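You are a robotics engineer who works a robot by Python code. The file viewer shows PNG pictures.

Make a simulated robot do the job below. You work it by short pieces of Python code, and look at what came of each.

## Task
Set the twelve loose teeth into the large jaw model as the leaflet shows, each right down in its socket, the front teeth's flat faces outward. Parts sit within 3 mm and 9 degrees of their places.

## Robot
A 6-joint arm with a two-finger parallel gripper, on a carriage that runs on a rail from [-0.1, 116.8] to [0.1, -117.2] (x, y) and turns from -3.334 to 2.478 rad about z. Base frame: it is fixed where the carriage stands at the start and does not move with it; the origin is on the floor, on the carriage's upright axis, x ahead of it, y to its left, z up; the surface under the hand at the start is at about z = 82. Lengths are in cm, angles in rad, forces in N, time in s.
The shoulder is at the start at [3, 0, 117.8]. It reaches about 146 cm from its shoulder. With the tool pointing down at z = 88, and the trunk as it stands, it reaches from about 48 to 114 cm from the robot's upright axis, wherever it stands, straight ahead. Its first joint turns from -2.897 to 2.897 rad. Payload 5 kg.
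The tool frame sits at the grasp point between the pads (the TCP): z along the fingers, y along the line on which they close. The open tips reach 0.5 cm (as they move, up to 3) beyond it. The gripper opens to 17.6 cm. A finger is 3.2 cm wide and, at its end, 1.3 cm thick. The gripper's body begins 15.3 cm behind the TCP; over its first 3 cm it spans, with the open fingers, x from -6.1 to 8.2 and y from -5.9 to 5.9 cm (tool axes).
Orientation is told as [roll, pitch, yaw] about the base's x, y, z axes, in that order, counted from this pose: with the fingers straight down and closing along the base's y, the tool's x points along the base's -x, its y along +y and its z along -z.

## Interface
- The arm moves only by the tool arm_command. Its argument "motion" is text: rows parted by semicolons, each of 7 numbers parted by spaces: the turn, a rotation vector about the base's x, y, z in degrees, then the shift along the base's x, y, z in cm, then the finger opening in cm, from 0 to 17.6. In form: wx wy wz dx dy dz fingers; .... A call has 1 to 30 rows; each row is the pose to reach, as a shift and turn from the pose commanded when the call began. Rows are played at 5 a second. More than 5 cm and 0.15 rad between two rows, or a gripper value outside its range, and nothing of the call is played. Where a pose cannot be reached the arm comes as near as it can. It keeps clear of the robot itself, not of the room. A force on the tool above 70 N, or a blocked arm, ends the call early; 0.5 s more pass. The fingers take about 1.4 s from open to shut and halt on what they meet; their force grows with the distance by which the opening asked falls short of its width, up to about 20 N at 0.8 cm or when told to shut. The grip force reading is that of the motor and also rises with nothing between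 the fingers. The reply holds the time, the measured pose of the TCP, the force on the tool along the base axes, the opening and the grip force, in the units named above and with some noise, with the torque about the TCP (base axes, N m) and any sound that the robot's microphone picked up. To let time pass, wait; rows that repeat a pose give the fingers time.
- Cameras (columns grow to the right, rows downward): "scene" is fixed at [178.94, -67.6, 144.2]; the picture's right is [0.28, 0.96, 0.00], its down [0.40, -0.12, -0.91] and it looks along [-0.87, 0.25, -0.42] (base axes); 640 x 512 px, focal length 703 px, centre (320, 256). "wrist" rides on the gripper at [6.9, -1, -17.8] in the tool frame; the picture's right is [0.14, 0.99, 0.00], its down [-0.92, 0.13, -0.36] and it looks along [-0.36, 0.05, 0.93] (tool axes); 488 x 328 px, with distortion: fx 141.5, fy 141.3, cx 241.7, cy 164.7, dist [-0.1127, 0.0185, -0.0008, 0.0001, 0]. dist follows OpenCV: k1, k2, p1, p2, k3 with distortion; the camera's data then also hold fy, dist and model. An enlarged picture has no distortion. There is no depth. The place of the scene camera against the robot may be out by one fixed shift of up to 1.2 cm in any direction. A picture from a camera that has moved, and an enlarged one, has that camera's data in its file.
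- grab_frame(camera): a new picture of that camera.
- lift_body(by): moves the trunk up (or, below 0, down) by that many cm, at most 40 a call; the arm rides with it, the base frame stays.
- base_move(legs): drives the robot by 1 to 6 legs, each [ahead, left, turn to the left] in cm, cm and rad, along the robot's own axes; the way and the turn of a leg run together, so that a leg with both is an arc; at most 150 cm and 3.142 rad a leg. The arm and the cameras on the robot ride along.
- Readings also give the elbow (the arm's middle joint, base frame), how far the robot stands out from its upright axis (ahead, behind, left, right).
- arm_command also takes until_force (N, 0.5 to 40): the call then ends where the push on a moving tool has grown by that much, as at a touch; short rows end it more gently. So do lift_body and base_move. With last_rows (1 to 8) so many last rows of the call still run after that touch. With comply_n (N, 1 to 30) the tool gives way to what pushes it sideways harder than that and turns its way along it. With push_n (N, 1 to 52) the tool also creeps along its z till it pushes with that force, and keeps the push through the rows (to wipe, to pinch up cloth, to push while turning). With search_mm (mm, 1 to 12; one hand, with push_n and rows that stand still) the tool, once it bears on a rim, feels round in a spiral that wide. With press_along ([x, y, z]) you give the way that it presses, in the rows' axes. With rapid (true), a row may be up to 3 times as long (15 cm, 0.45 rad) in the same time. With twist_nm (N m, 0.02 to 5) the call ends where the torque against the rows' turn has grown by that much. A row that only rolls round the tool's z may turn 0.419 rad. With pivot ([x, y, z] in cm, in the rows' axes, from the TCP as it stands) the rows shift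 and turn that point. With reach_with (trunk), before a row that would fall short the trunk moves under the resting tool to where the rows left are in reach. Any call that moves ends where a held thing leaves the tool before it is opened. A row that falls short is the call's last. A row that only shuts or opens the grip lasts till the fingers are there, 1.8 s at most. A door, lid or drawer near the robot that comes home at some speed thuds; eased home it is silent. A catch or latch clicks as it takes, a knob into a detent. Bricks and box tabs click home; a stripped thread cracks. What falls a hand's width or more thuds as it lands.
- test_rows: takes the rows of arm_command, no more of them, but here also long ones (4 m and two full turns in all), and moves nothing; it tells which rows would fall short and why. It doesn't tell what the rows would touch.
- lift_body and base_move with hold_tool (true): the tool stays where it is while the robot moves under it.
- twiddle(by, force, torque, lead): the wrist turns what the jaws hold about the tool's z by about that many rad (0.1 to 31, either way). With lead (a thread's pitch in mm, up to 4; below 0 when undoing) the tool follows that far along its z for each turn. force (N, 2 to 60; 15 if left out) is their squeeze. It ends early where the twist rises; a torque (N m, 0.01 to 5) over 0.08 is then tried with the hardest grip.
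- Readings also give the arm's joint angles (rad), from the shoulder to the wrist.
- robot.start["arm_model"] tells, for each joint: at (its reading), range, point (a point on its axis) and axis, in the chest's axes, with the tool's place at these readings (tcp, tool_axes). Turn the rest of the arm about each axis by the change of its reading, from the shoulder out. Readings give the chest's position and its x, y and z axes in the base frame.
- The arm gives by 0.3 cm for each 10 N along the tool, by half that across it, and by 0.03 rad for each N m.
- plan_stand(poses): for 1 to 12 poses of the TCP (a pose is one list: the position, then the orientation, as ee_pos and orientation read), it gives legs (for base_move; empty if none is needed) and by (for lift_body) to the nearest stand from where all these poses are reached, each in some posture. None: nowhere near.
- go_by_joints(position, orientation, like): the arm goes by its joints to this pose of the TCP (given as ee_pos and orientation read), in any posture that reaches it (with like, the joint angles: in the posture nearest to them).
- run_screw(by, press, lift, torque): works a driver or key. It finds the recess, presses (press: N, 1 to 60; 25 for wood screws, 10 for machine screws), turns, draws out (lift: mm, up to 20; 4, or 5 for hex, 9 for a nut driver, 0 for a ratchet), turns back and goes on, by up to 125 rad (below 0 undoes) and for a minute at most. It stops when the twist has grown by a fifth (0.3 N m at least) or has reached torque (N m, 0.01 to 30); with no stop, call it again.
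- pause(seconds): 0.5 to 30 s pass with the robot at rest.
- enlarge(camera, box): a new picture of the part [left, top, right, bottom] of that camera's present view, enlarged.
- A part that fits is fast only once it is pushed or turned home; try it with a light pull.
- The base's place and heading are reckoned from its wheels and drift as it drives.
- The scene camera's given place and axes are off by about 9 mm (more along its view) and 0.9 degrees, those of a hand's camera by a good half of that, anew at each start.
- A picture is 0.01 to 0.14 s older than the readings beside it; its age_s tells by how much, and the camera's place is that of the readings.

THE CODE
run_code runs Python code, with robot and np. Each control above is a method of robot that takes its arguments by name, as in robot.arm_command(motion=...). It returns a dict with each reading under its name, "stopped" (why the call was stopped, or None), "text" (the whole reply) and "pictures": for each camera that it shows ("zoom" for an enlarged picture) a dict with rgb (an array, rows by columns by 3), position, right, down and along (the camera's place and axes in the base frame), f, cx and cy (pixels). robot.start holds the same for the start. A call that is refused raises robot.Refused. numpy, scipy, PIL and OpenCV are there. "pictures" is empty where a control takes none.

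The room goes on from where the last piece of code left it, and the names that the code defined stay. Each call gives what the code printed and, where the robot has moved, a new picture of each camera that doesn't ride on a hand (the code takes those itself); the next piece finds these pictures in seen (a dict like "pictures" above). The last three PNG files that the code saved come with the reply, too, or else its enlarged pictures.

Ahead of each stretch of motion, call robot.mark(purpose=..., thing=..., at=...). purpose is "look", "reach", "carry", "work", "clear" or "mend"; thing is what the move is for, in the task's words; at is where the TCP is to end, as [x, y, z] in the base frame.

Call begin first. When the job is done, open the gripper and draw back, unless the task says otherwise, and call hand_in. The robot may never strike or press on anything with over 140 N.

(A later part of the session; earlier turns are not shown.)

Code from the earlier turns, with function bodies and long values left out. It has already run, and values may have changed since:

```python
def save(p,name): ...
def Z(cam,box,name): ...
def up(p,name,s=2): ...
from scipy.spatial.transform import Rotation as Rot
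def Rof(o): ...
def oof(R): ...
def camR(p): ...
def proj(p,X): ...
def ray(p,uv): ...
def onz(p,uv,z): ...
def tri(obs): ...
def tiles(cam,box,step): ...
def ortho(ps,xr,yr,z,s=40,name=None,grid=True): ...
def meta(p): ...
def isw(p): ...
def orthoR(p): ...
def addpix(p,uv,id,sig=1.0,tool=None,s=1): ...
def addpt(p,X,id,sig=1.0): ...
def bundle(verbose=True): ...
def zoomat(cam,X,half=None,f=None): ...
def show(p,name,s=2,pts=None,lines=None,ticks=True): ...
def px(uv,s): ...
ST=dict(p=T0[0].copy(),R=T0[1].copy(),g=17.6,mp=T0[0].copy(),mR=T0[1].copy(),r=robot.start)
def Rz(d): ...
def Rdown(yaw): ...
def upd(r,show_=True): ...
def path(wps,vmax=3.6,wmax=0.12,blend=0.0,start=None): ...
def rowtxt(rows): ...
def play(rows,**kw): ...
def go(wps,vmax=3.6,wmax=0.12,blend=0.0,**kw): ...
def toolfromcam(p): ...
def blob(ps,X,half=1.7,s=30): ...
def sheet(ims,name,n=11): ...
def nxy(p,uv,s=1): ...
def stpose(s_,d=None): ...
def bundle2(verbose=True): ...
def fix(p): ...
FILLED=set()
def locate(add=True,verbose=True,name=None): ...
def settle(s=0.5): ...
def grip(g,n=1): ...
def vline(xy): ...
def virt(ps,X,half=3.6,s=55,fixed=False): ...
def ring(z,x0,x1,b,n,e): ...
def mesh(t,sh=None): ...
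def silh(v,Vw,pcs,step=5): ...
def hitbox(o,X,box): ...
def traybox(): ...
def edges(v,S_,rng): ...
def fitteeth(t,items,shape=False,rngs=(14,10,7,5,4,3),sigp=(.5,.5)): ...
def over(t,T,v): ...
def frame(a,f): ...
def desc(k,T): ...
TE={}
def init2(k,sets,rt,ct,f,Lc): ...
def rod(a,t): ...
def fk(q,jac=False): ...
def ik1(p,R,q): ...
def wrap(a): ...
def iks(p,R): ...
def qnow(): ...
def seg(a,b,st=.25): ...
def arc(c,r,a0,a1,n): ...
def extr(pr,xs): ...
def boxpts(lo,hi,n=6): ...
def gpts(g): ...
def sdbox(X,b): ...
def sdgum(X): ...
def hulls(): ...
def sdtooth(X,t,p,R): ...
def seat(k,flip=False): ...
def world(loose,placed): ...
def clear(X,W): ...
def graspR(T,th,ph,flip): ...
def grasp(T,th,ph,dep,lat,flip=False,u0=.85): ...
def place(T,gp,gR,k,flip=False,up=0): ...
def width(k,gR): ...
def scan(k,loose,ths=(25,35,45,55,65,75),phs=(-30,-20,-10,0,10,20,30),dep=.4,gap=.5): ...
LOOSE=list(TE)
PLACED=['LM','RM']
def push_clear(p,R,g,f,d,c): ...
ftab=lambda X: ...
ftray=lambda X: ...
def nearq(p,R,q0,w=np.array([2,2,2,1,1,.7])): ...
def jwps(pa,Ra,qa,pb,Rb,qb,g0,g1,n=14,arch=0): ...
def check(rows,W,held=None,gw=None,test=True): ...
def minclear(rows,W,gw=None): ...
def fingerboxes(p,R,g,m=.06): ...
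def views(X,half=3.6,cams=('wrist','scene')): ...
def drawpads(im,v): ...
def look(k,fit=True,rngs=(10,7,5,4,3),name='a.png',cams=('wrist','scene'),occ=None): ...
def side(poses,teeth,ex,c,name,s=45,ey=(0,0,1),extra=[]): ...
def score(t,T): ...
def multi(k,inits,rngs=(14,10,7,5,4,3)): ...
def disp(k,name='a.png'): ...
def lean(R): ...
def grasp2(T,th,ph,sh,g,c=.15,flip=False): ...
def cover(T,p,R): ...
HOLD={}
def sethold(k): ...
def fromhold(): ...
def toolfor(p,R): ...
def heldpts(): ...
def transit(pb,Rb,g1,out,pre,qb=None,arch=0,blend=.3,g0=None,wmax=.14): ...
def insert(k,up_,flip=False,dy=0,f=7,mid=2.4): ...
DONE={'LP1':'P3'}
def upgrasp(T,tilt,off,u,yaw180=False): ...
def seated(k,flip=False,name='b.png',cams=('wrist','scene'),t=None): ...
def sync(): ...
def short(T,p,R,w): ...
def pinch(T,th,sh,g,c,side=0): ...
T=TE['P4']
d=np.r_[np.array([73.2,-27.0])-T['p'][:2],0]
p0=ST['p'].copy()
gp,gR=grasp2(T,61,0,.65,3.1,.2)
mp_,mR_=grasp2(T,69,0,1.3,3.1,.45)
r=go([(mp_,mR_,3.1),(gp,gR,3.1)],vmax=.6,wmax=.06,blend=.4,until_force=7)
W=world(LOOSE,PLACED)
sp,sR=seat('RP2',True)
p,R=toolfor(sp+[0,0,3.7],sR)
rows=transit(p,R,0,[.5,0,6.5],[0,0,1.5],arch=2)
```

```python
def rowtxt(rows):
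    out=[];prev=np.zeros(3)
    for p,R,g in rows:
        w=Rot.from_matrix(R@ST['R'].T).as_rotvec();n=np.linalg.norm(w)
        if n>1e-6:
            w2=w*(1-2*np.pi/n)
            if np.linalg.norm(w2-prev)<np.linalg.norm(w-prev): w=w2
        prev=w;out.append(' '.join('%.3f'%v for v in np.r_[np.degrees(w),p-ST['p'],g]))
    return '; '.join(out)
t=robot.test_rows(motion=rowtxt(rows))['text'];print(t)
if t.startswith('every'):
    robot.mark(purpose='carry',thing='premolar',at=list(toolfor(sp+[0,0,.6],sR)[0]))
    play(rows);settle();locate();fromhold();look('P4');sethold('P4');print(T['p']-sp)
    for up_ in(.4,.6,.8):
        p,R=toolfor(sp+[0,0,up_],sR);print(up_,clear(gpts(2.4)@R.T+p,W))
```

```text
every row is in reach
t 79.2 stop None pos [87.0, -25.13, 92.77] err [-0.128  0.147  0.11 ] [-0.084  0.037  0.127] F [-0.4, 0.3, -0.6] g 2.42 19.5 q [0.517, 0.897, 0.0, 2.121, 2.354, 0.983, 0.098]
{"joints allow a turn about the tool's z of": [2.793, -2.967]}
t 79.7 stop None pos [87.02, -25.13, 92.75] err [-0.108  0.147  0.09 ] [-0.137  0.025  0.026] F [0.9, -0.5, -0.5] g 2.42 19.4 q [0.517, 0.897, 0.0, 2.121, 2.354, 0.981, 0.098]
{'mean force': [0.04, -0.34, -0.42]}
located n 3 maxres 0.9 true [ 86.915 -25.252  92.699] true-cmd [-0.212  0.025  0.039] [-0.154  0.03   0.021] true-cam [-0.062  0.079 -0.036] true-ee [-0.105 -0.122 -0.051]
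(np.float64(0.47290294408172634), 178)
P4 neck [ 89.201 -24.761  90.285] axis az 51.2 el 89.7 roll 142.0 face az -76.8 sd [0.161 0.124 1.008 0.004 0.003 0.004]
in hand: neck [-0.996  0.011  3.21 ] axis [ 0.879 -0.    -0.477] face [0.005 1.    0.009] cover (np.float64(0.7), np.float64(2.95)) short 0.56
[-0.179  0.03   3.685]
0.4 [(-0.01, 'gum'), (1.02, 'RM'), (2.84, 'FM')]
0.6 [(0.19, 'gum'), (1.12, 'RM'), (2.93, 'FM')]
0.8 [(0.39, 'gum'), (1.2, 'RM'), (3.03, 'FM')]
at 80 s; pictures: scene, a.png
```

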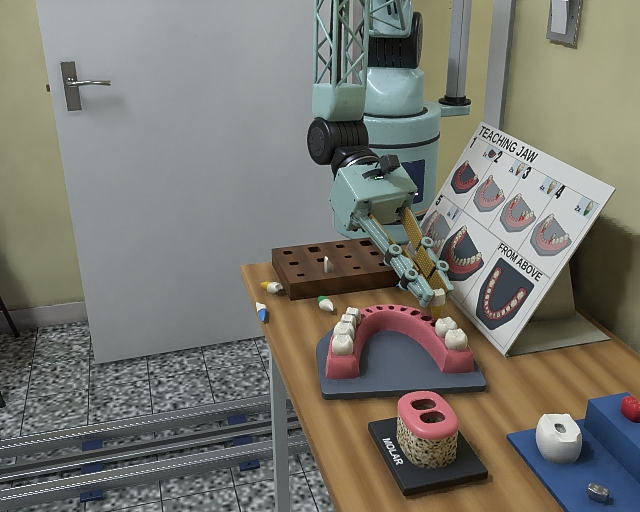

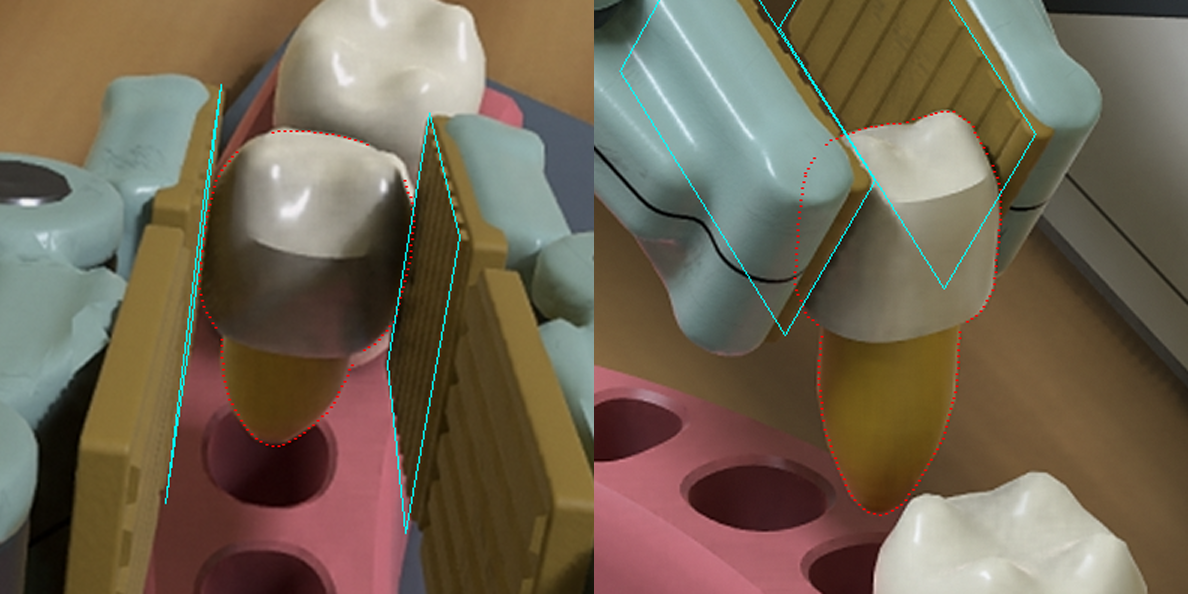

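```python
def release(k,g,flip=False):
    n=HOLD['k'];robot.mark(purpose='clear',thing=dict(P='premolar',C='canine',I='incisor')[k[1]],at=list(ST['p']+[0,0,3]));grip(g)
    PLACED.append(k);FILLED.add(k);DONE[k]=n;FLIP[k]=flip;locate();seated(k,flip)
FLIP={'LP1':False,'LP2':True}
r=insert('RP2',.55,True,dy=.7,f=6)
if not r['stopped'] and np.linalg.norm((T['p']-sp)[:2])<.15: release('RP2',3.1,True)
T=TE['P2'];W=world([l for l in LOOSE if l!='P2'],PLACED)
for th in(82.5,):
    for sh in(2.4,2.7,3.0):
        for ph in(0,-6,-12):
          for c in(.3,.55):
            gp,gR=grasp2(T,th,ph,sh,2.8,c);print(th,sh,ph,c,clear(gpts(2.8)@gR.T+gp,W),cover(T,gp,gR))
```

```text
t 81.7 stop None pos [87.29, -25.25, 89.58] err [ 0.214 -0.013  0.024] [ 0.064 -0.176  0.22 ] F [-1.9, 1.6, -0.4] g 2.42 19.9 q [0.51, 0.949, 0.0, 2.114, 2.403, 1.019, 0.061]
{"joints allow a turn about the tool's z of": [2.967, -2.967]}
located n 0 maxres 0.0 true [ 87.215 -25.286  89.608] true-cmd [ 0.139 -0.049  0.052] [ 0.061 -0.157  0.156] true-cam [ 0.035  0.017 -0.013] true-ee [-0.075 -0.036  0.028]
neck - seat [ 0.145 -0.04   0.609]
82.5 2.4 0 0.3 [(-0.43, 'tray'), (0.3, 'table'), (2.87, 'I2')] (np.float64(-1.0), np.float64(1.0))
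82.5 2.4 0 0.55 [(-0.36, 'tray'), (0.55, 'table'), (2.94, 'I2')] (np.float64(-1.0), np.float64(0.95))
82.5 2.4 -6 0.3 [(-0.24, 'tray'), (0.3, 'table'), (2.58, 'I2')] (np.float64(-1.0), np.float64(0.95))
82.5 2.4 -6 0.55 [(-0.2, 'tray'), (0.55, 'table'), (2.72, 'I2')] (np.float64(-0.75), np.float64(0.95))
82.5 2.4 -12 0.3 [(-0.13, 'tray'), (0.3, 'table'), (2.28, 'I2')] (np.float64(-1.0), np.float64(0.95))
82.5 2.4 -12 0.55 [(-0.07, 'tray'), (0.55, 'table'), (2.41, 'I2')] None
82.5 2.7 0 0.3 [(-0.28, 'tray'), (0.3, 'table'), (3.08, 'I2')] (np.float64(-1.0), np.float64(0.7))
82.5 2.7 0 0.55 [(-0.21, 'tray'), (0.55, 'table'), (3.16, 'I2')] (np.float64(-1.0), np.float64(0.65))
82.5 2.7 -6 0.3 [(-0.08, 'tray'), (0.3, 'table'), (2.8, 'I2')] (np.float64(-1.0), np.float64(0.65))
82.5 2.7 -6 0.55 [(-0.04, 'tray'), (0.55, 'table'), (2.94, 'I2')] (np.float64(-0.7), np.float64(0.6))
82.5 2.7 -12 0.3 [(0.03, 'tray'), (0.3, 'table'), (2.51, 'I2')] (np.float64(-0.95), np.float64(0.65))
82.5 2.7 -12 0.55 [(0.1, 'tray'), (0.55, 'table'), (2.63, 'I2')] None
82.5 3.0 0 0.3 [(-0.17, 'tray'), (0.3, 'table'), (3.3, 'I2')] (np.float64(-1.0), np.float64(0.4))
82.5 3.0 0 0.55 [(-0.11, 'tray'), (0.55, 'table'), (3.38, 'I2')] (np.float64(-1.0), np.float64(0.35))
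82.5 3.0 -6 0.3 [(0.08, 'tray'), (0.3, 'table'), (3.02, 'I2')] (np.float64(-1.0), np.float64(0.35))
82.5 3.0 -6 0.55 [(0.12, 'tray'), (0.55, 'table'), (3.16, 'I2')] (np.float64(-0.7), np.float64(0.3))
82.5 3.0 -12 0.3 [(0.2, 'tray'), (0.3, 'table'), (2.74, 'I2')] (np.float64(-0.95), np.float64(0.3))
82.5 3.0 -12 0.55 [(0.26, 'tray'), (0.55, 'table'), (2.86, 'I2')] None
at 82 s; pictures: scene, 680_zoom.png, 681_zoom.png, 682_zoom.png
```

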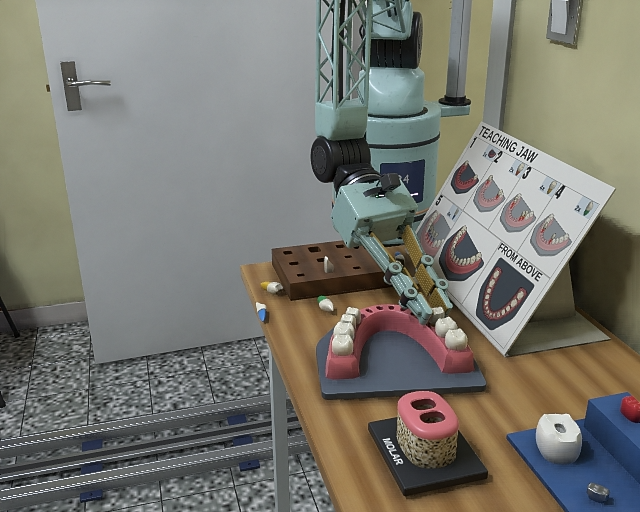

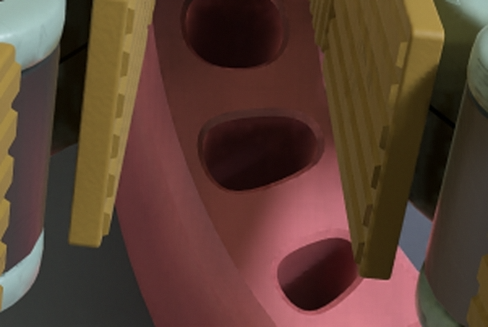

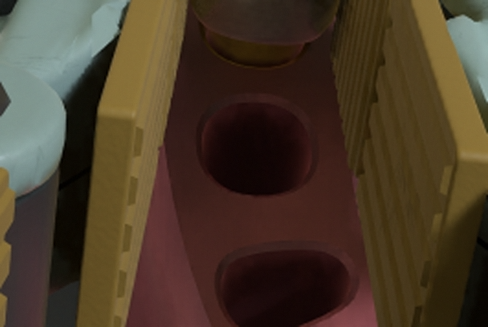

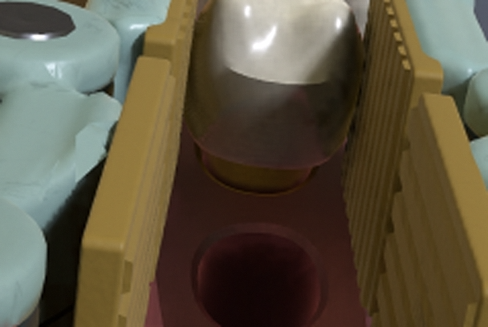

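```python
release('RP2',3.1,True)
T=TE['P2'];W=world([l for l in LOOSE if l!='P2'],PLACED)
gp,gR=grasp2(T,82.5,-2,3.6,2.2,.3);X=gpts(2.2)@gR.T+gp;print(clear(X,W),cover(T,gp,gR),sdtooth(X,'P',T['p'],T['R']).min(),iks(gp,gR))
rows=transit(gp+[0,0,2.8],gR,2.2,[-1.5,-.3,3.2],[0,0,5],arch=2);check(rows,world(LOOSE,PLACED))
```

```text
t 82.5 stop None pos [87.27, -25.25, 89.53] err [ 0.194 -0.013 -0.026] [ 0.064 -0.176  0.22 ] F [0.1, 0.6, 0.4] g 3.15 0.0 q [0.51, 0.951, 0.0, 2.112, 2.402, 1.018, 0.061]
{'mean force': [-0.66, 0.41, 0.29], "joints allow a turn about the tool's z of": [2.967, -2.967]}
located n 2 maxres 1.5 true [ 87.191 -25.338  89.448] true-cmd [ 0.115 -0.101 -0.108] [ 0.089 -0.133  0.182] true-cam [-0.149  0.022 -0.087] true-ee [-0.079 -0.088 -0.082]
RP2 offset [-0.008 -0.004  0.   ] turn [-1.102 -0.637 -0.907] sd [0.939 0.617 1.645 0.015 0.009 0.007] (np.float64(0.4872612852509801), 96)
[(0.3, 'table'), (0.3, 'tray'), (3.8, 'I2')] (np.float64(-1.0), np.float64(-0.25)) 0.13712762092483888 [array([0.682, 0.823, 1.862, 0.024, 0.49 , 1.893])]
16 rows; clearance [('RP2', (0.53, 0)), ('tray', (0.64, 15)), ('gum', (1.14, 0)), ('P2', (1.4, 15)), ('RM', (2.0, 0)), ('table', (3.1, 15))] max dq 0.28 limit margin 0.42 end q [0.682 0.786 1.86  0.023 0.528 1.895]
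every row is in reach
at 83 s; pictures: scene, b.png
```

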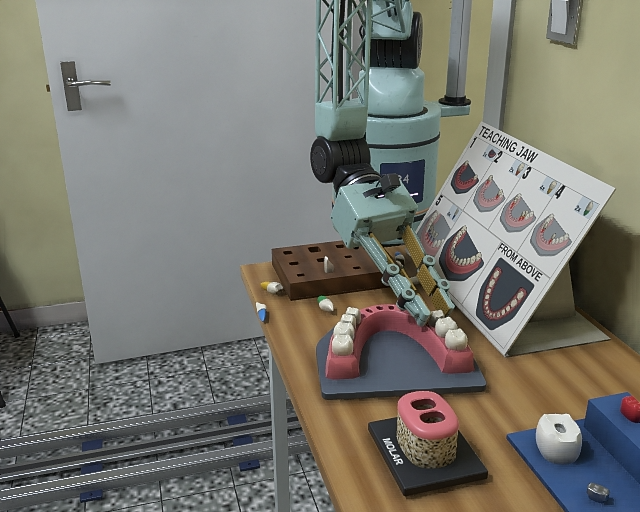

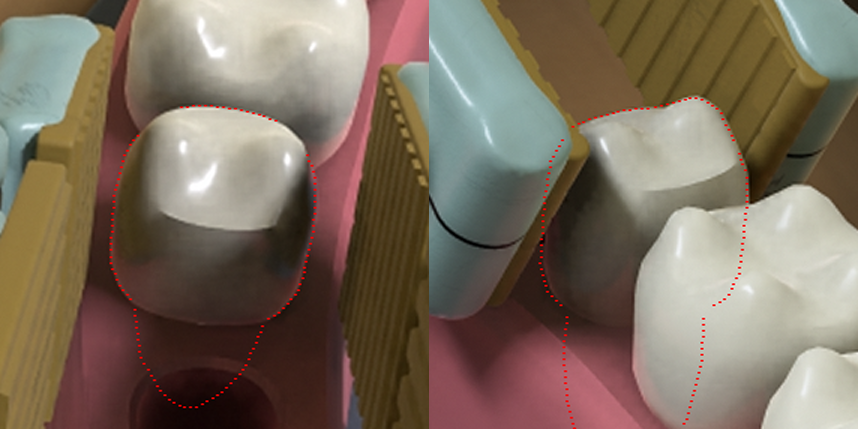

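```python
rows=transit(gp+[0,0,2.8],gR,2.3,[-1.5,-.3,3.2],[0,-.5,5],arch=2,wmax=.12)
robot.mark(purpose='reach',thing='premolar beside the tray',at=list(gp))
play(rows);settle();locate();look('P2');look('I2',name='b.png');_=seated('RP2',True,'c.png')
```

```text
t 86.4 stop None pos [61.1, -46.65, 87.95] err [ 0.158 -0.1   -0.06 ] [ 0.272 -0.517 -0.116] F [-0.1, 0.4, 0.3] g 2.18 0.0 q [0.684, 0.787, 0.0, 1.859, 0.038, 0.527, 1.88]
{"joints allow a turn about the tool's z of": [1.047, -4.887]}
t 86.9 stop None pos [61.08, -46.65, 87.93] err [ 0.138 -0.1   -0.08 ] [ 0.213 -0.419 -0.116] F [-0.2, -0.3, 0.2] g 2.18 0.1 q [0.684, 0.787, 0.0, 1.859, 0.038, 0.527, 1.881]
{'mean force': [0.02, -0.06, -0.3]}
located n 9 maxres 0.6 true [ 61.082 -46.636  87.959] true-cmd [ 0.14  -0.085 -0.052] [ 0.241 -0.371 -0.078] true-cam [-0.155  0.103  0.006] true-ee [0.002 0.014 0.029]
(np.float64(0.4761105993415128), 252)
P2 neck [ 62.463 -45.538  82.828] axis az 30.9 el 7.6 roll 1.2 face az 121.0 sd [0.15  0.079 0.717 0.004 0.002 0.004]
(np.float64(0.033027438325000526), 219)
I2 neck [ 70.857 -48.968  82.722] axis az 171.5 el 4.0 roll -40.2 face az -101.8 sd [0.101 0.106 0.452 0.004 0.002 0.005]
Traceback (most recent call last):
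  File "code56", line 4, in <module>
    play(rows);settle();locate();look('P2');look('I2',name='b.png');_=seated('RP2',True,'c.png')
                                                                      ~~~~~~^^^^^^^^^^^^^^^^^^^^
  File "code45", line 7, in seated
    n=DONE[k];T=TE[n];sp,sR=seat(k,flip);T['p'],T['R']=sp.copy(),sR.copy();T['views']=views(sp+[0,0,1],2.6,cams);T['occ']=[GUMBOX]
                                                                                      ~~~~~^^^^^^^^^^^^^^^^^^^^^
  File "code33", line 18, in views
    z=zoomat(c,X,half*1.05);v=virt([z],X,half);fb=fingerboxes(ST['tp'],ST['tR'],ST['r']['grip_width']);v['occ']=fb[:-1] if c=='wrist' else fb;vs.append(v)
  File "code10", line 10, in zoomat
    return robot.enlarge(camera=cam,box=[int(round(b)) for b in box])['pictures']['zoom']
           ~~~~~~~~~~~~~^^^^^^^^^^^^^^^^^^^^^^^^^^^^^^^^^^^^^^^^^^^^^
Refused: -7460 is not a number from 0 to 328
at 87 s; pictures: scene, a.png, b.png
```

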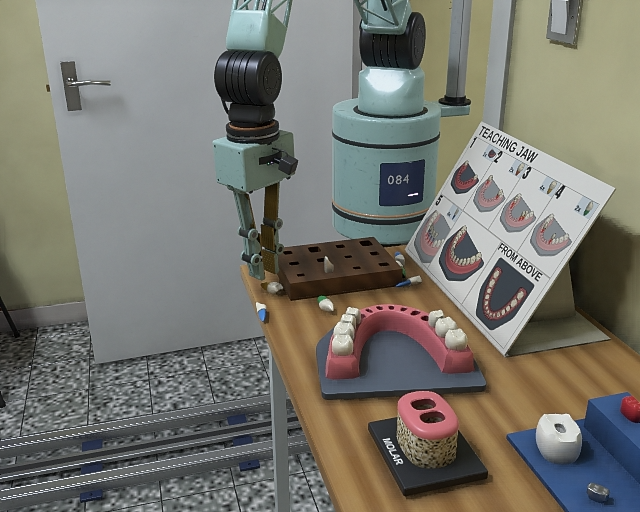

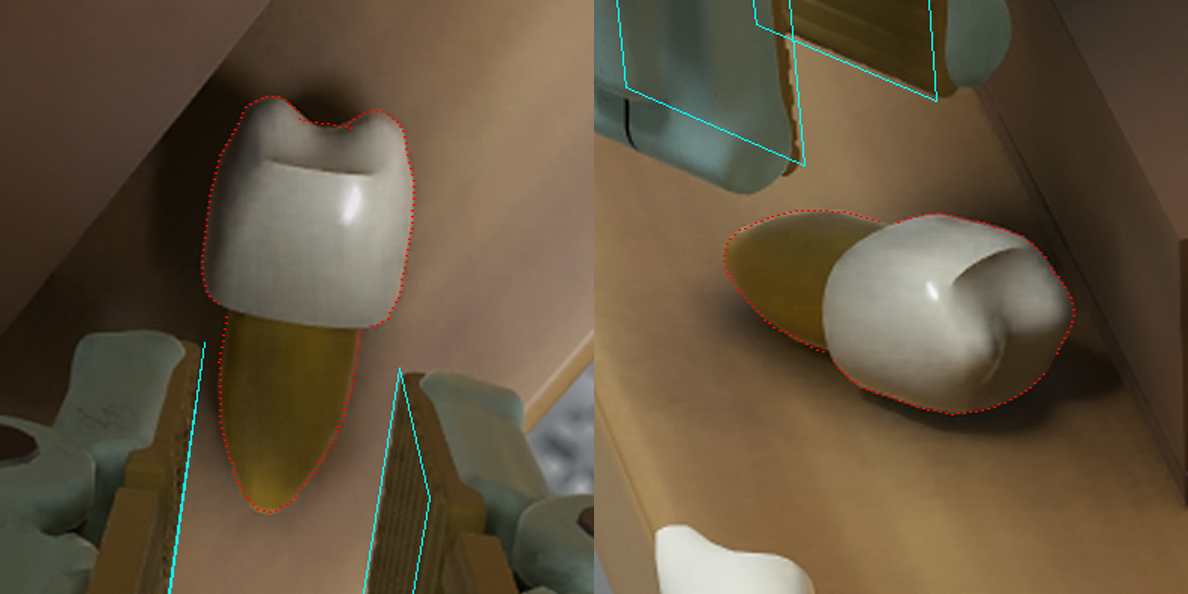

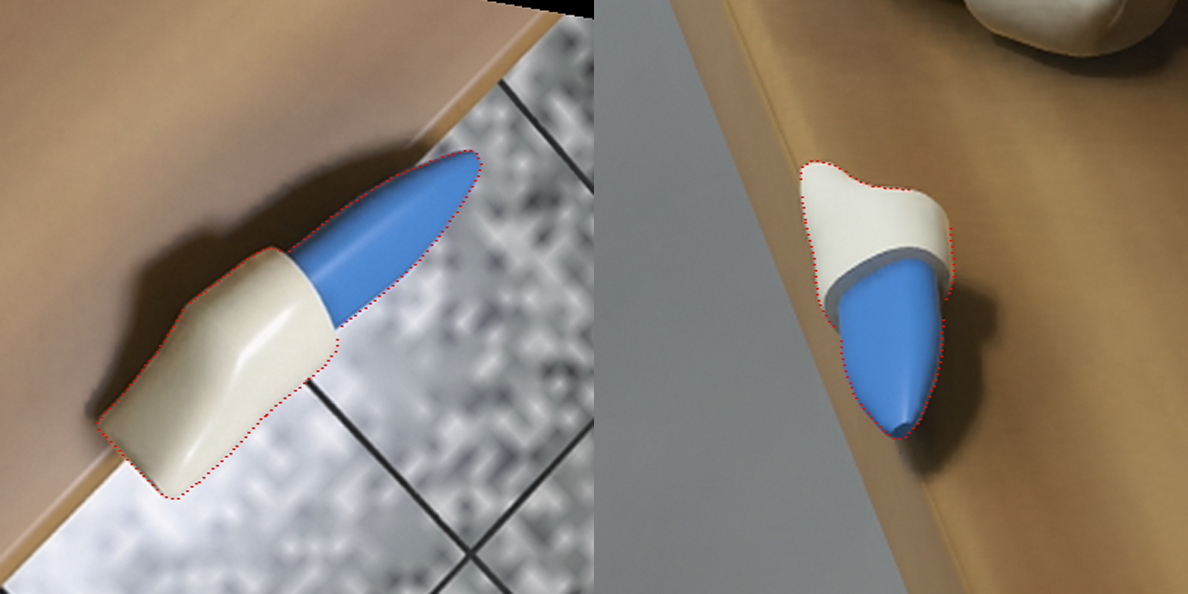

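```python
T=TE['P2'];gp,gR=grasp2(T,82.4,-1,3.6,2.2,.3);sync()
r=go([(gp+[0,0,1.7],gR,2.3),(gp,gR,2.3)],vmax=1.2,until_force=6)
assert not r['stopped']
grip(0);locate();look('P2');sethold('P2')
U=dict(p=np.array([73,-29.5,T['p'][2]+.03]),R=Rz(-9)@T['R']);p,R=toolfor(U['p'],U['R'])
print('set down',clear(gpts(3.1)@R.T+p,W));gp2,gR2=grasp2(U,61,0,.65,3.1,.2);print('regrip',clear(gpts(3.1)@gR2.T+gp2,W),iks(gp2,gR2))
sync();p0=ST['p'].copy()
rows=path([(p0+[0,-.2,4.8],None,0),(p+[0,0,4.8],R,0),(p+[0,0,.8],R,0)],blend=.3,vmax=3);check(rows,W,heldpts(),1.7)
```

```text
t 88.6 stop None pos [61.06, -46.42, 85.19] err [0.126 0.085 0.009] [-0.091  0.117  0.065] F [0.0, -1.1, -0.6] g 2.18 0.0 q [0.677, 0.817, 0.0, 1.878, 0.01, 0.464, 1.913]
{"joints allow a turn about the tool's z of": [1.047, -4.887]}
t 89.1 stop None pos [61.06, -46.42, 85.19] err [0.126 0.085 0.009] [-0.091  0.117  0.065] F [0.0, 1.1, -0.5] g 1.59 19.3 q [0.677, 0.817, 0.0, 1.876, 0.01, 0.464, 1.913]
{'mean force': [-0.4, -0.12, 0.1], "joints allow a turn about the tool's z of": [1.047, -4.887]}
located n 8 maxres 0.7 true [ 61.021 -46.433  85.201] true-cmd [0.088 0.072 0.02 ] [-0.109  0.095  0.103] true-cam [-0.046  0.092 -0.103] true-ee [-0.039 -0.013  0.011]
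(np.float64(0.4456452649310524), 182)
P2 neck [ 62.466 -45.521  82.863] axis az 31.1 el 6.7 roll 0.8 face az 121.2 sd [0.196 0.099 0.808 0.004 0.003 0.005]
in hand: neck [1.713 0.005 2.335] axis [ 0.993 -0.001 -0.118] face [-0.001 -1.     0.003] cover (np.float64(-1.0), np.float64(-0.15)) short 3.51
set down [(0.34, 'table'), (1.41, 'tray'), (2.0, 'C1')]
regrip [(0.2, 'table'), (1.96, 'gum'), (2.73, 'C1')] [array([ 0.279,  0.957,  1.554, -0.289,  0.963,  2.683])]
12 rows; clearance [('I1', (0.18, 6)), ('tray', (0.77, 0)), ('h-table', (0.86, 11)), ('table', (1.15, 11)), ('h-tray', (1.21, 3)), ('h-I1', (1.85, 6))] max dq 0.06 limit margin 0.69 end q [0.42  0.81  1.866 0.022 0.479 2.316]
every row is in reach
at 89 s; pictures: scene, a.png
```

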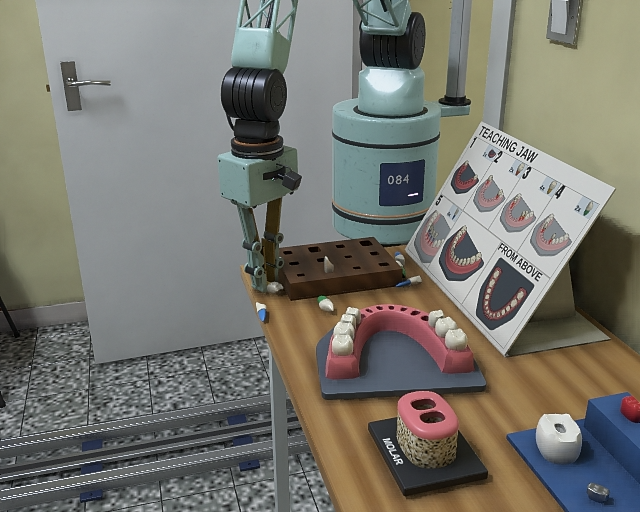

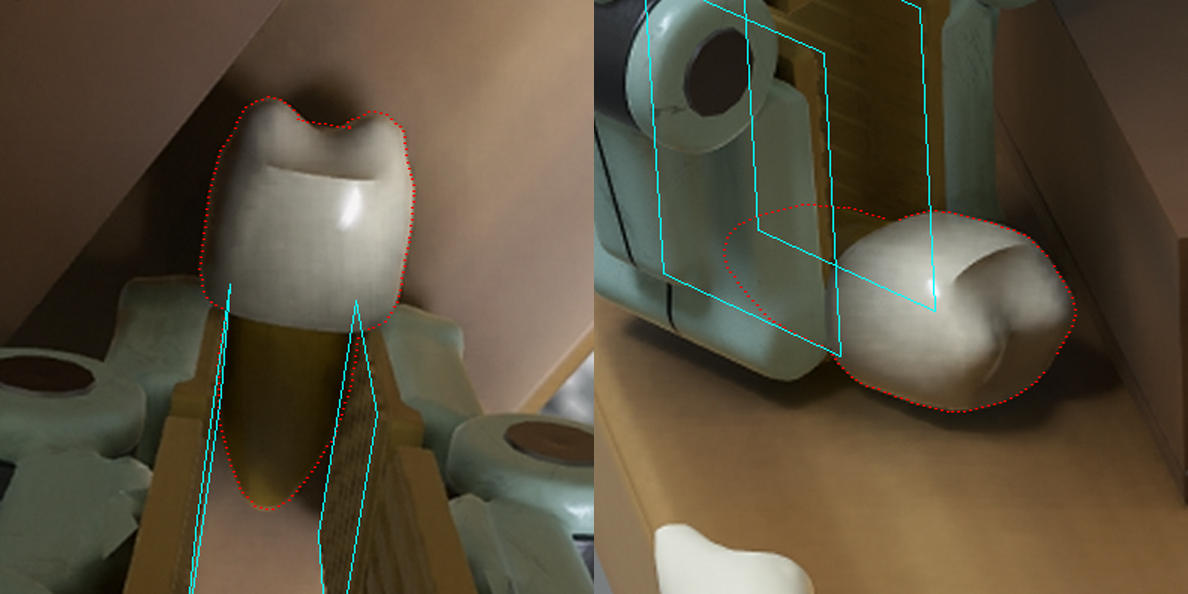

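```python
rows=path([(p0+[0,-.2,4.8],None,0),([69.5,-41,p0[2]+5],None,0),(p+[0,0,3.8],R,0),(p+[0,0,.05],R,0)],blend=.4,vmax=3);check(rows,W,heldpts(),1.7,False)
assert minclear(rows,W,1.7)[0]>.3
robot.mark(purpose='carry',thing='premolar, clear of the tray',at=list(p))
play(rows);grip(3.1);locate();fromhold();look('P2')
gp,gR=grasp2(T,61,0,.65,3.1,.2);print(clear(gpts(3.1)@gR.T+gp,W),cover(T,gp,gR),iks(gp,gR))
```

```text
12 rows; clearance [('h-table', (0.11, 11)), ('table', (0.4, 11)), ('tray', (0.78, 0)), ('h-tray', (1.29, 3)), ('h-C1', (2.0, 6)), ('C1', (2.0, 8))] max dq 0.08 limit margin 0.69 end q [0.42  0.82  1.866 0.022 0.468 2.316]
t 91.9 stop None pos [71.41, -30.24, 85.23] err [-0.02  -0.066 -0.051] [ 0.309  0.073 -0.206] F [-0.3, 0.6, 0.1] g 1.59 19.4 q [0.421, 0.82, 0.0, 1.864, 0.028, 0.473, 2.313]
{"joints allow a turn about the tool's z of": [0.698, -5.236]}
t 92.5 stop None pos [71.4, -30.23, 85.24] err [-0.03  -0.056 -0.041] [ 0.202  0.03  -0.206] F [0.6, 0.7, 1.2] g 3.12 0.0 q [0.421, 0.82, 0.0, 1.866, 0.026, 0.471, 2.313]
{'mean force': [-0.19, 0.16, -0.17], "joints allow a turn about the tool's z of": [0.698, -5.236]}
located n 9 maxres 0.5 true [ 71.41  -30.239  85.273] true-cmd [-0.019 -0.064 -0.008] [ 0.181 -0.003 -0.108] true-cam [-0.004  0.123  0.051] true-ee [ 0.01  -0.009  0.033]
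(np.float64(0.11532487163031492), 193)
P2 neck [ 72.944 -29.565  82.847] axis az 21.9 el 7.6 roll 0.2 face az 111.9 sd [0.221 0.086 1.109 0.004 0.002 0.006]
[(0.2, 'table'), (2.08, 'gum'), (2.62, 'C1')] (np.float64(0.55), np.float64(2.85)) [array([ 0.284,  0.95 ,  1.567, -0.283,  0.943,  2.678])]
at 93 s; pictures: scene, a.png
```

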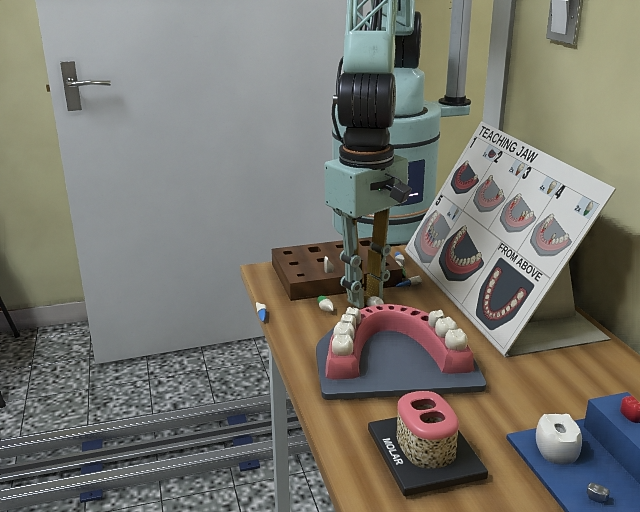

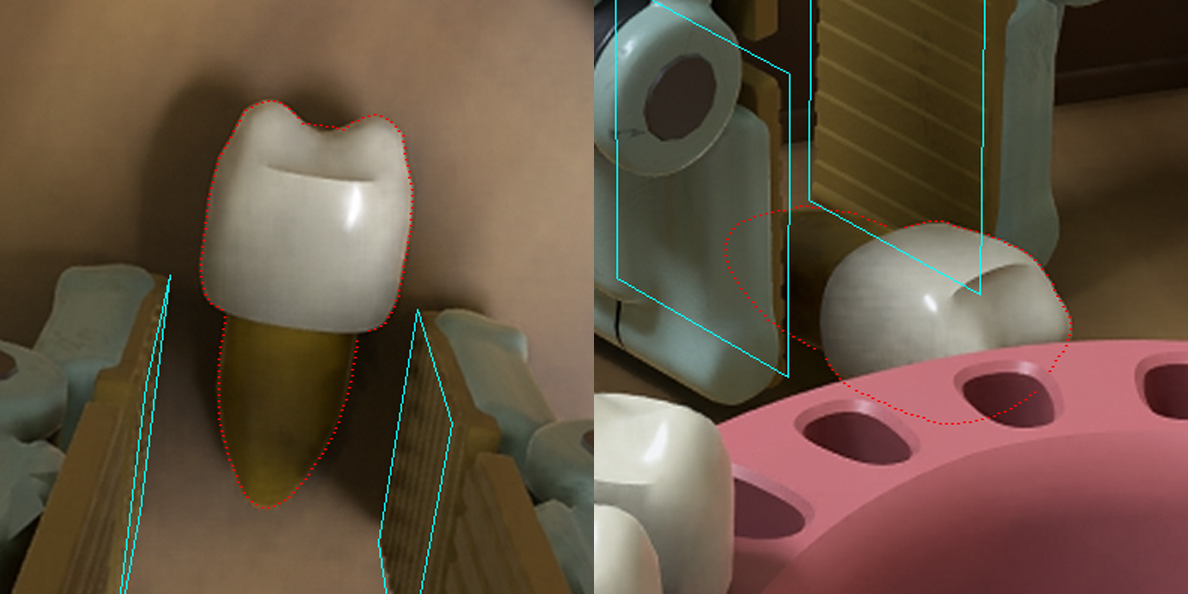

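```python
mp_,mR_=grasp2(T,71,0,1.7,3.1,.4);sync()
robot.mark(purpose='reach',thing='premolar crown',at=list(gp))
r=go([(mp_,mR_,3.1),(gp,gR,3.1)],vmax=.8,wmax=.09,blend=.4,until_force=7)
assert not r['stopped']
grip(0);locate();look('P2',name='b.png');sethold('P2')
LOOSE.remove('P2');W=world(LOOSE,PLACED)
for fl in(0,1):
    sp,sR=seat('RP1',fl);p,R=toolfor(sp+[0,0,3.7],sR);print(fl,lean(R),iks(p,R))
    if 150<lean(R)<250: break
rows=transit(p,R,0,[0,0,6.5],[0,0,1.5],arch=2,wmax=.12);check(rows,W,heldpts(),2.4)
```

```text
t 94.6 stop None pos [74.78, -28.78, 85.44] err [-0.026  0.036  0.005] [-0.07   0.174  0.019] F [0.7, -0.6, 0.1] g 3.12 0.0 q [0.284, 0.951, 0.0, 1.566, -0.283, 0.948, 2.679]
{"joints allow a turn about the tool's z of": [0.175, -5.585]}
t 95.4 stop None pos [74.78, -28.78, 85.43] err [-0.026  0.036 -0.005] [-0.07   0.174  0.019] F [0.5, -0.4, 0.1] g 2.41 19.8 q [0.283, 0.949, 0.0, 1.567, -0.284, 0.946, 2.681]
{'mean force': [-0.1, -0.04, 0.32], "joints allow a turn about the tool's z of": [0.175, -5.585]}
located n 8 maxres 0.9 true [ 74.784 -28.784  85.383] true-cmd [-0.022  0.032 -0.052] [-0.001  0.104  0.008] true-cam [-0.098  0.016 -0.06 ] true-ee [ 0.004 -0.004 -0.047]
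(np.float64(0.45874150513356504), 91)
P2 neck [ 72.933 -29.531  82.856] axis az 21.8 el 7.4 roll -0.6 face az 111.7 sd [0.176 0.155 1.546 0.009 0.004 0.01 ]
in hand: neck [-0.93   0.003  3.083] axis [ 0.875  0.002 -0.484] face [ 0.007 -1.     0.008] cover (np.float64(0.45), np.float64(2.85)) short 0.68
0 200 [array([0.585, 0.904, 2.081, 2.125, 0.977, 0.15 ])]
23 rows; clearance [('h-RP2', (0.65, 22)), ('h-gum', (0.82, 22)), ('table', (1.4, 0)), ('RP2', (2.01, 22)), ('h-RM', (2.01, 22)), ('gum', (2.5, 0))] max dq 0.20 limit margin 0.33 end q [0.585 0.904 2.081 2.125 0.977 0.15 ]
every row is in reach
at 95 s; pictures: scene, b.png
```

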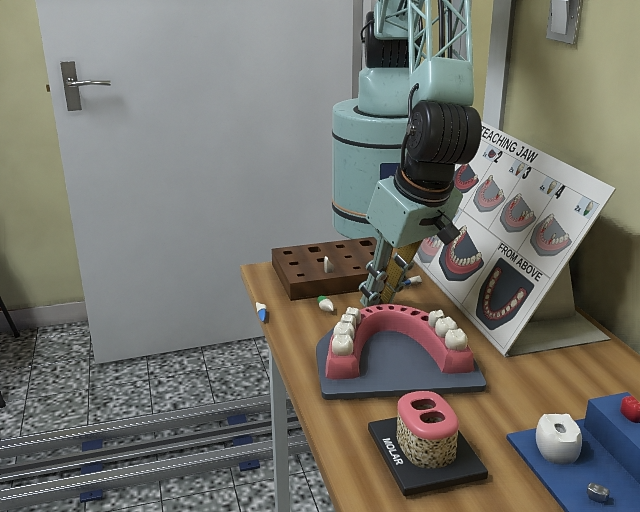

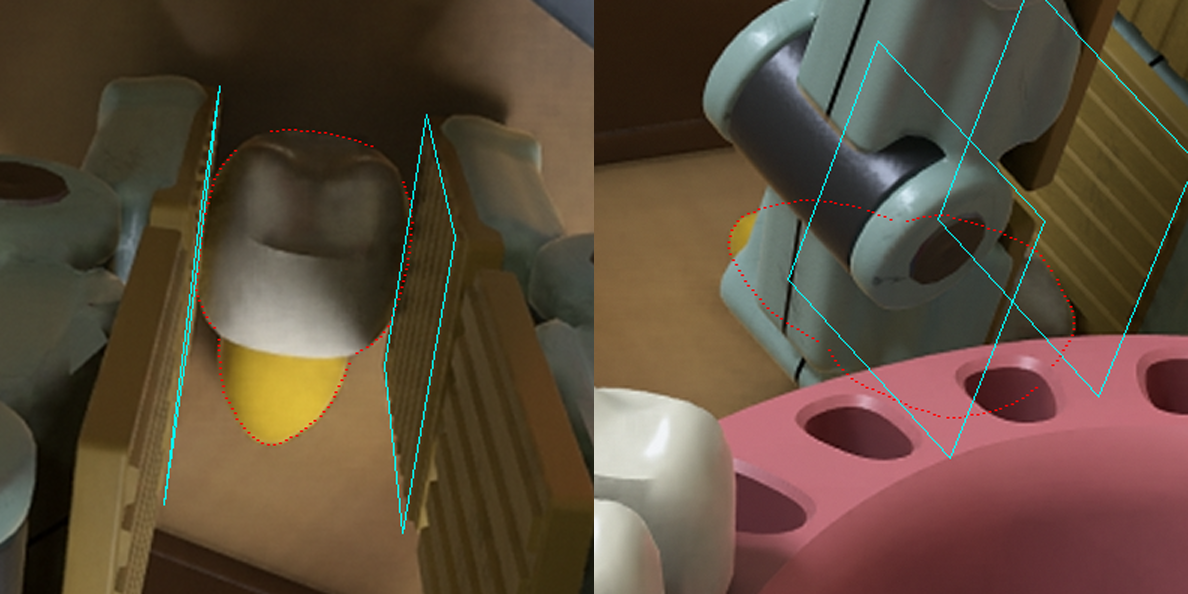

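```python
robot.mark(purpose='carry',thing='premolar',at=list(toolfor(sp+[0,0,.6],sR)[0]))
play(rows);settle();locate();fromhold();look('P2');sethold('P2');print(T['p']-sp)
for up_ in(.4,.6,.8):
    p,R=toolfor(sp+[0,0,up_],sR);print(up_,clear(gpts(2.4)@R.T+p,W))
U=TE['C1'];W_=world([l for l in LOOSE if l!='C1'],PLACED+['RP1'])
for th,sh in((55,1.0),(62,.8),(68,.5),(72,.3)):
  for ph in(0,-5):
    gp,gR=grasp2(U,th,ph,sh,2.8,.12);p,R=place(U,gp,gR,'RC',0,sh);print(th,ph,'pick',clear(gpts(2.8)@gR.T+gp,W_)[:2],cover(U,gp,gR),iks(gp,gR),'put',lean(R),clear(gpts(2.2)@R.T+p,W_)[:2],iks(p,R))
```

```text
t 100.5 stop None pos [84.86, -26.17, 92.67] err [-0.142  0.033  0.063] [-0.319  0.085 -0.194] F [-0.1, 0.2, -0.9] g 2.41 20.4 q [0.585, 0.901, 0.0, 2.087, 2.133, 0.976, 0.14]
{"joints allow a turn about the tool's z of": [2.793, -3.142]}
t 101.0 stop None pos [84.91, -26.15, 92.62] err [-0.092  0.053  0.013] [-0.267  0.105 -0.093] F [0.1, 0.5, 0.2] g 2.41 19.6 q [0.585, 0.901, 0.0, 2.086, 2.133, 0.974, 0.141]
{'mean force': [0.53, -0.1, 0.02]}
located n 2 maxres 0.6 true [ 84.826 -26.203  92.558] true-cmd [-0.176 -0.    -0.049] [-0.295  0.052 -0.143] true-cam [-0.051  0.135 -0.009] true-ee [-0.084 -0.053 -0.062]
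(np.float64(0.4231395364316558), 178)
P2 neck [ 86.965 -25.438  90.22 ] axis az 48.0 el 89.5 roll -27.5 face az 110.6 sd [0.168 0.131 1.148 0.004 0.003 0.004]
in hand: neck [-0.937 -0.     3.121] axis [ 0.878  0.002 -0.479] face [-0.002 -1.    -0.009] cover (np.float64(0.55), np.float64(2.85)) short 0.66
[-0.149 -0.004  3.62 ]
0.4 [(-0.11, 'gum'), (0.91, 'RP2'), (2.01, 'RM')]
0.6 [(0.09, 'gum'), (1.0, 'RP2'), (2.0, 'RM')]
0.8 [(0.29, 'gum'), (1.09, 'RP2'), (2.0, 'RM')]
55 0 pick [(0.12, 'table'), (2.66, 'I1')] (np.float64(0.8), np.float64(2.3)) [array([ 0.4  ,  1.076,  1.306, -0.234,  1.277,  2.832])] put 204 [(0.14, 'gum'), (1.23, 'RP1')] [array([0.612, 0.907, 2.054, 1.996, 0.875, 0.201]), array([ 0.612,  0.907,  2.054, -1.146, -0.875, -2.94 ])]
55 -5 pick [(0.12, 'table'), (2.55, 'I1')] (np.float64(1.05), np.float64(2.2)) [array([ 0.425,  1.09 ,  1.267, -0.176,  1.323,  2.74 ])] put 209 [(0.15, 'gum'), (1.31, 'RP1')] [array([0.632, 0.917, 2.003, 1.852, 0.881, 0.26 ]), array([ 0.632,  0.917,  2.003, -1.289, -0.881, -2.881])]
62 0 pick [(0.12, 'table'), (2.96, 'I1')] (np.float64(0.8), np.float64(2.6)) [array([ 0.417,  1.015,  1.414, -0.205,  1.112,  2.816])] put 204 [(0.15, 'gum'), (1.27, 'RP1')] [array([0.639, 0.96 , 2.065, 2.032, 1.027, 0.118])]
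62 -5 pick [(0.12, 'table'), (2.84, 'I1')] (np.float64(1.15), np.float64(2.5)) [array([ 0.444,  1.029,  1.374, -0.136,  1.163,  2.717])] put 209 [(0.15, 'gum'), (1.34, 'RP1')] [array([0.661, 0.969, 2.01 , 1.896, 1.024, 0.174])]
68 0 pick [(0.12, 'table'), (3.33, 'I1')] (np.float64(0.75), np.float64(2.95)) [array([ 0.432,  0.969,  1.501, -0.176,  0.972,  2.793])] put 204 [(0.14, 'gum'), (1.22, 'RP1')] [array([0.658, 1.012, 2.064, 2.047, 1.156, 0.063])]
68 -5 pick [(0.12, 'table'), (3.2, 'I1')] (np.float64(1.2), np.float64(2.85)) [array([ 0.461,  0.984,  1.46 , -0.096,  1.027,  2.687])] put 209 [(0.14, 'gum'), (1.23, 'I1')] [array([0.68 , 1.02 , 2.007, 1.917, 1.145, 0.117])]
72 0 pick [(0.12, 'table'), (3.55, 'I1')] (np.float64(0.5), np.float64(3.15)) [array([ 0.444,  0.941,  1.558, -0.153,  0.877,  2.772])] put 204 [(0.14, 'gum'), (0.78, 'I1')] [array([0.669, 1.049, 2.058, 2.051, 1.24 , 0.032])]
72 -5 pick [(0.12, 'table'), (3.43, 'I1')] (np.float64(1.05), np.float64(3.1)) [array([ 0.474,  0.956,  1.516, -0.064,  0.935,  2.659])] put 209 [(0.14, 'gum'), (0.6, 'I1')] [array([0.69 , 1.055, 1.999, 1.925, 1.225, 0.086])]
at 101 s; pictures: scene, a.png
```

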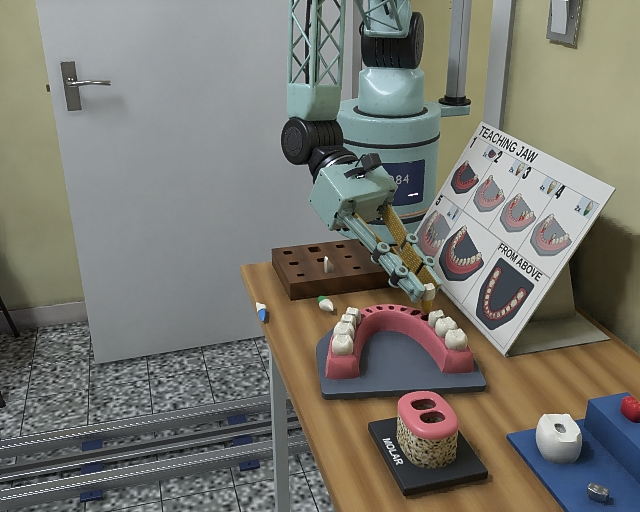

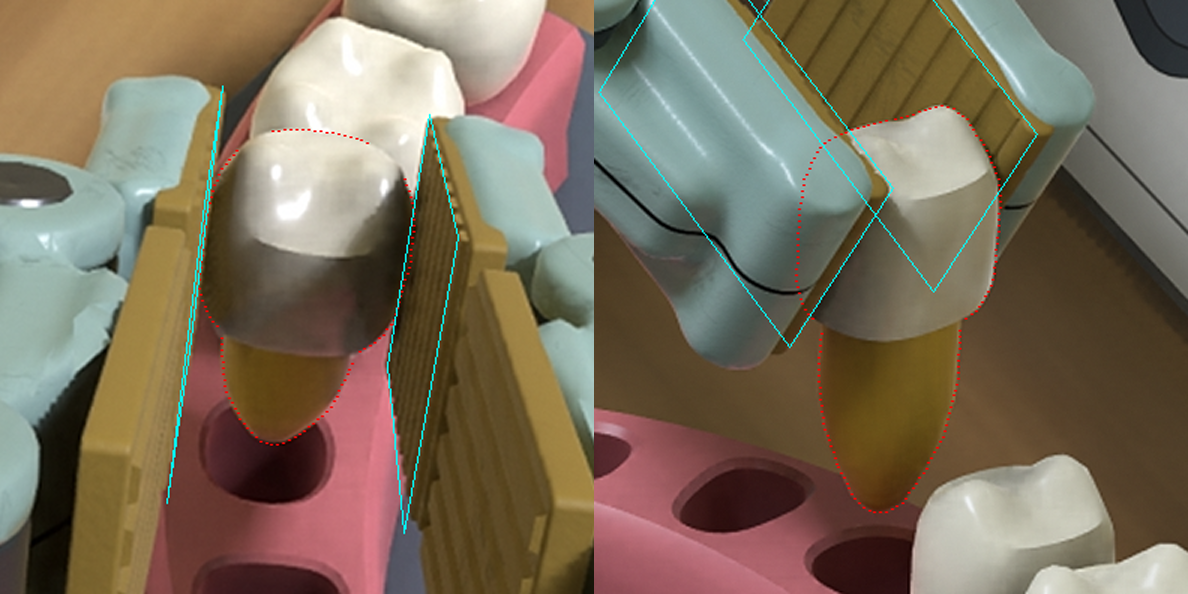

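```python
def insert(k,up_,flip=False,dy=0,f=7,mid=2.4,dp=(0,0,0)):
    sp,sR=seat(k,flip);sR=Rz(dy)@sR;sync();s2=sp+dp
    e=toolfor(s2+[0,0,up_],sR);robot.mark(purpose='work',thing=dict(P='premolar',C='canine',I='incisor')[k[1]],at=list(e[0]))
    r=go([toolfor(s2+[0,0,mid],sR)+(0,),e+(0,)],vmax=.5,until_force=f);locate();fromhold();print('neck - seat',TE[HOLD['k']]['p']-sp);return r
r=insert('RP1',.65,False,dy=.4,f=6,dp=(-.07,0,0))
assert not r['stopped'] and np.linalg.norm((T['p']-sp)[:2])<.25
release('RP1',3.1,False)
T=TE['C1'];W=world([l for l in LOOSE if l!='C1'],PLACED);gp,gR=grasp2(T,69,-3,.95,2.9,.13);print(clear(gpts(2.9)@gR.T+gp,W),cover(T,gp,gR))
rows=transit(gp-gR[:,2]*2.4,gR,2.9,[-1.5,-.5,3.2],[0,0,4],arch=2,wmax=.12);check(rows,world(LOOSE,PLACED))
```

```text
t 103.0 stop None pos [85.17, -26.11, 89.5] err [ 0.287  0.084 -0.069] [0.082 0.326 0.224] F [0.4, -0.9, 0.2] g 2.41 19.6 q [0.581, 0.949, 0.0, 2.075, 2.161, 1.0, 0.11]
{"joints allow a turn about the tool's z of": [2.793, -2.967]}
located n 0 maxres 0.0 true [ 85.127 -26.22   89.656] true-cmd [ 0.244 -0.026  0.088] [0.055 0.365 0.123] true-cam [ 0.021  0.048 -0.061] true-ee [-0.043 -0.11   0.156]
neck - seat [ 0.157 -0.019  0.725]
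t 103.8 stop None pos [85.17, -26.11, 89.51] err [ 0.287  0.084 -0.059] [0.082 0.326 0.224] F [0.4, 0.2, 0.3] g 3.12 0.1 q [0.581, 0.949, 0.0, 2.075, 2.161, 1.0, 0.11]
{'mean force': [0.06, 0.17, 0.03], "joints allow a turn about the tool's z of": [2.793, -2.967]}
located n 0 maxres 0.0 true [ 85.121 -26.223  89.659] true-cmd [ 0.238 -0.029  0.09 ] [0.048 0.362 0.116] true-cam [ 0.023  0.049 -0.06 ] true-ee [-0.049 -0.113  0.149]
RP1 offset [ 0.146 -0.062  0.078] turn [-0.995  0.114 -0.952] sd [1.06  0.56  1.548 0.017 0.009 0.007] (np.float64(0.39857639852316773), 90)
[(0.13, 'table'), (2.82, 'I1'), (3.01, 'tray')] (np.float64(0.6), np.float64(2.45))
22 rows; clearance [('RP1', (0.56, 0)), ('C1', (1.17, 21)), ('gum', (1.19, 0)), ('RP2', (2.0, 0)), ('table', (2.41, 21)), ('RM', (2.76, 0))] max dq 0.20 limit margin 0.28 end q [ 0.453  0.947  1.483 -0.118  1.011  2.718]
every row is in reach
at 104 s; pictures: scene, b.png
```

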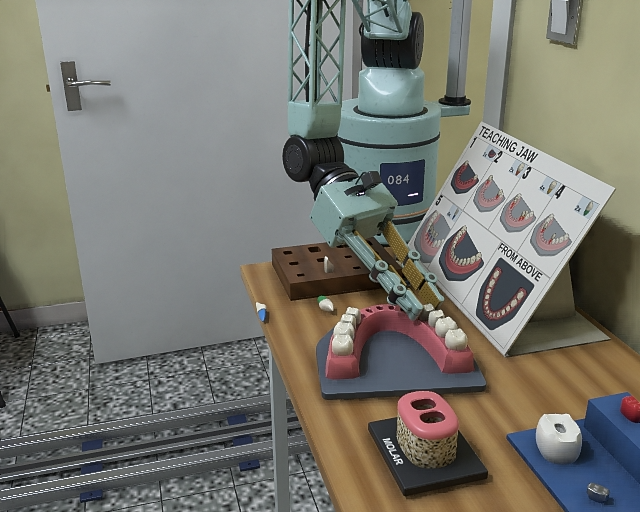

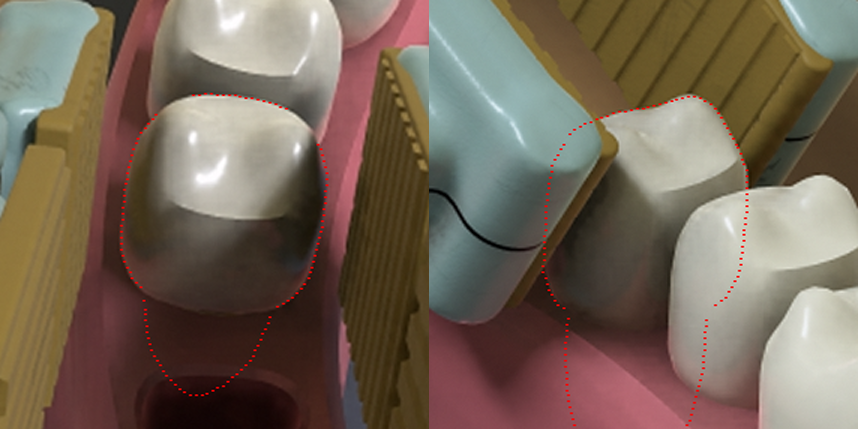

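```python
robot.mark(purpose='reach',thing='canine in front of the tray',at=list(gp))
play(rows);settle();locate();look('C1')
gp,gR=grasp2(T,69,-3,1.0,2.9,.13);print(clear(gpts(2.9)@gR.T+gp,W),cover(T,gp,gR));print((mesh('C')[0]@T['R'].T+T['p']).min(0))
```

```text
t 108.6 stop None pos [73.53, -37.74, 87.75] err [0.26  0.119 0.028] [ 0.269  0.219 -0.112] F [-0.5, 0.9, -0.3] g 2.87 0.0 q [0.452, 0.949, 0.0, 1.477, -0.113, 1.019, 2.719]
{"joints allow a turn about the tool's z of": [0.175, -5.585]}
t 109.1 stop None pos [73.53, -37.72, 87.78] err [0.26  0.139 0.058] [ 0.228 -0.013 -0.209] F [0.2, 0.1, 0.0] g 2.8 0.0 q [0.452, 0.948, 0.0, 1.48, -0.112, 1.014, 2.717]
{'mean force': [0.47, -0.01, -0.29]}
located n 10 maxres 0.9 true [ 73.457 -37.761  87.682] true-cmd [ 0.187  0.098 -0.041] [ 0.211 -0.063 -0.227] true-cam [-0.004  0.035 -0.1  ] true-ee [-0.073 -0.041 -0.098]
(np.float64(0.4434344989231409), 197)
C1 neck [ 70.956 -37.683  82.705] axis az 2.2 el 3.1 roll 9.4 face az 92.7 sd [0.132 0.086 0.587 0.007 0.002 0.006]
[(0.13, 'table'), (2.79, 'I1'), (2.97, 'tray')] (np.float64(0.6), np.float64(2.35))
[ 68.07  -38.794  81.868]
at 109 s; pictures: scene, a.png
```

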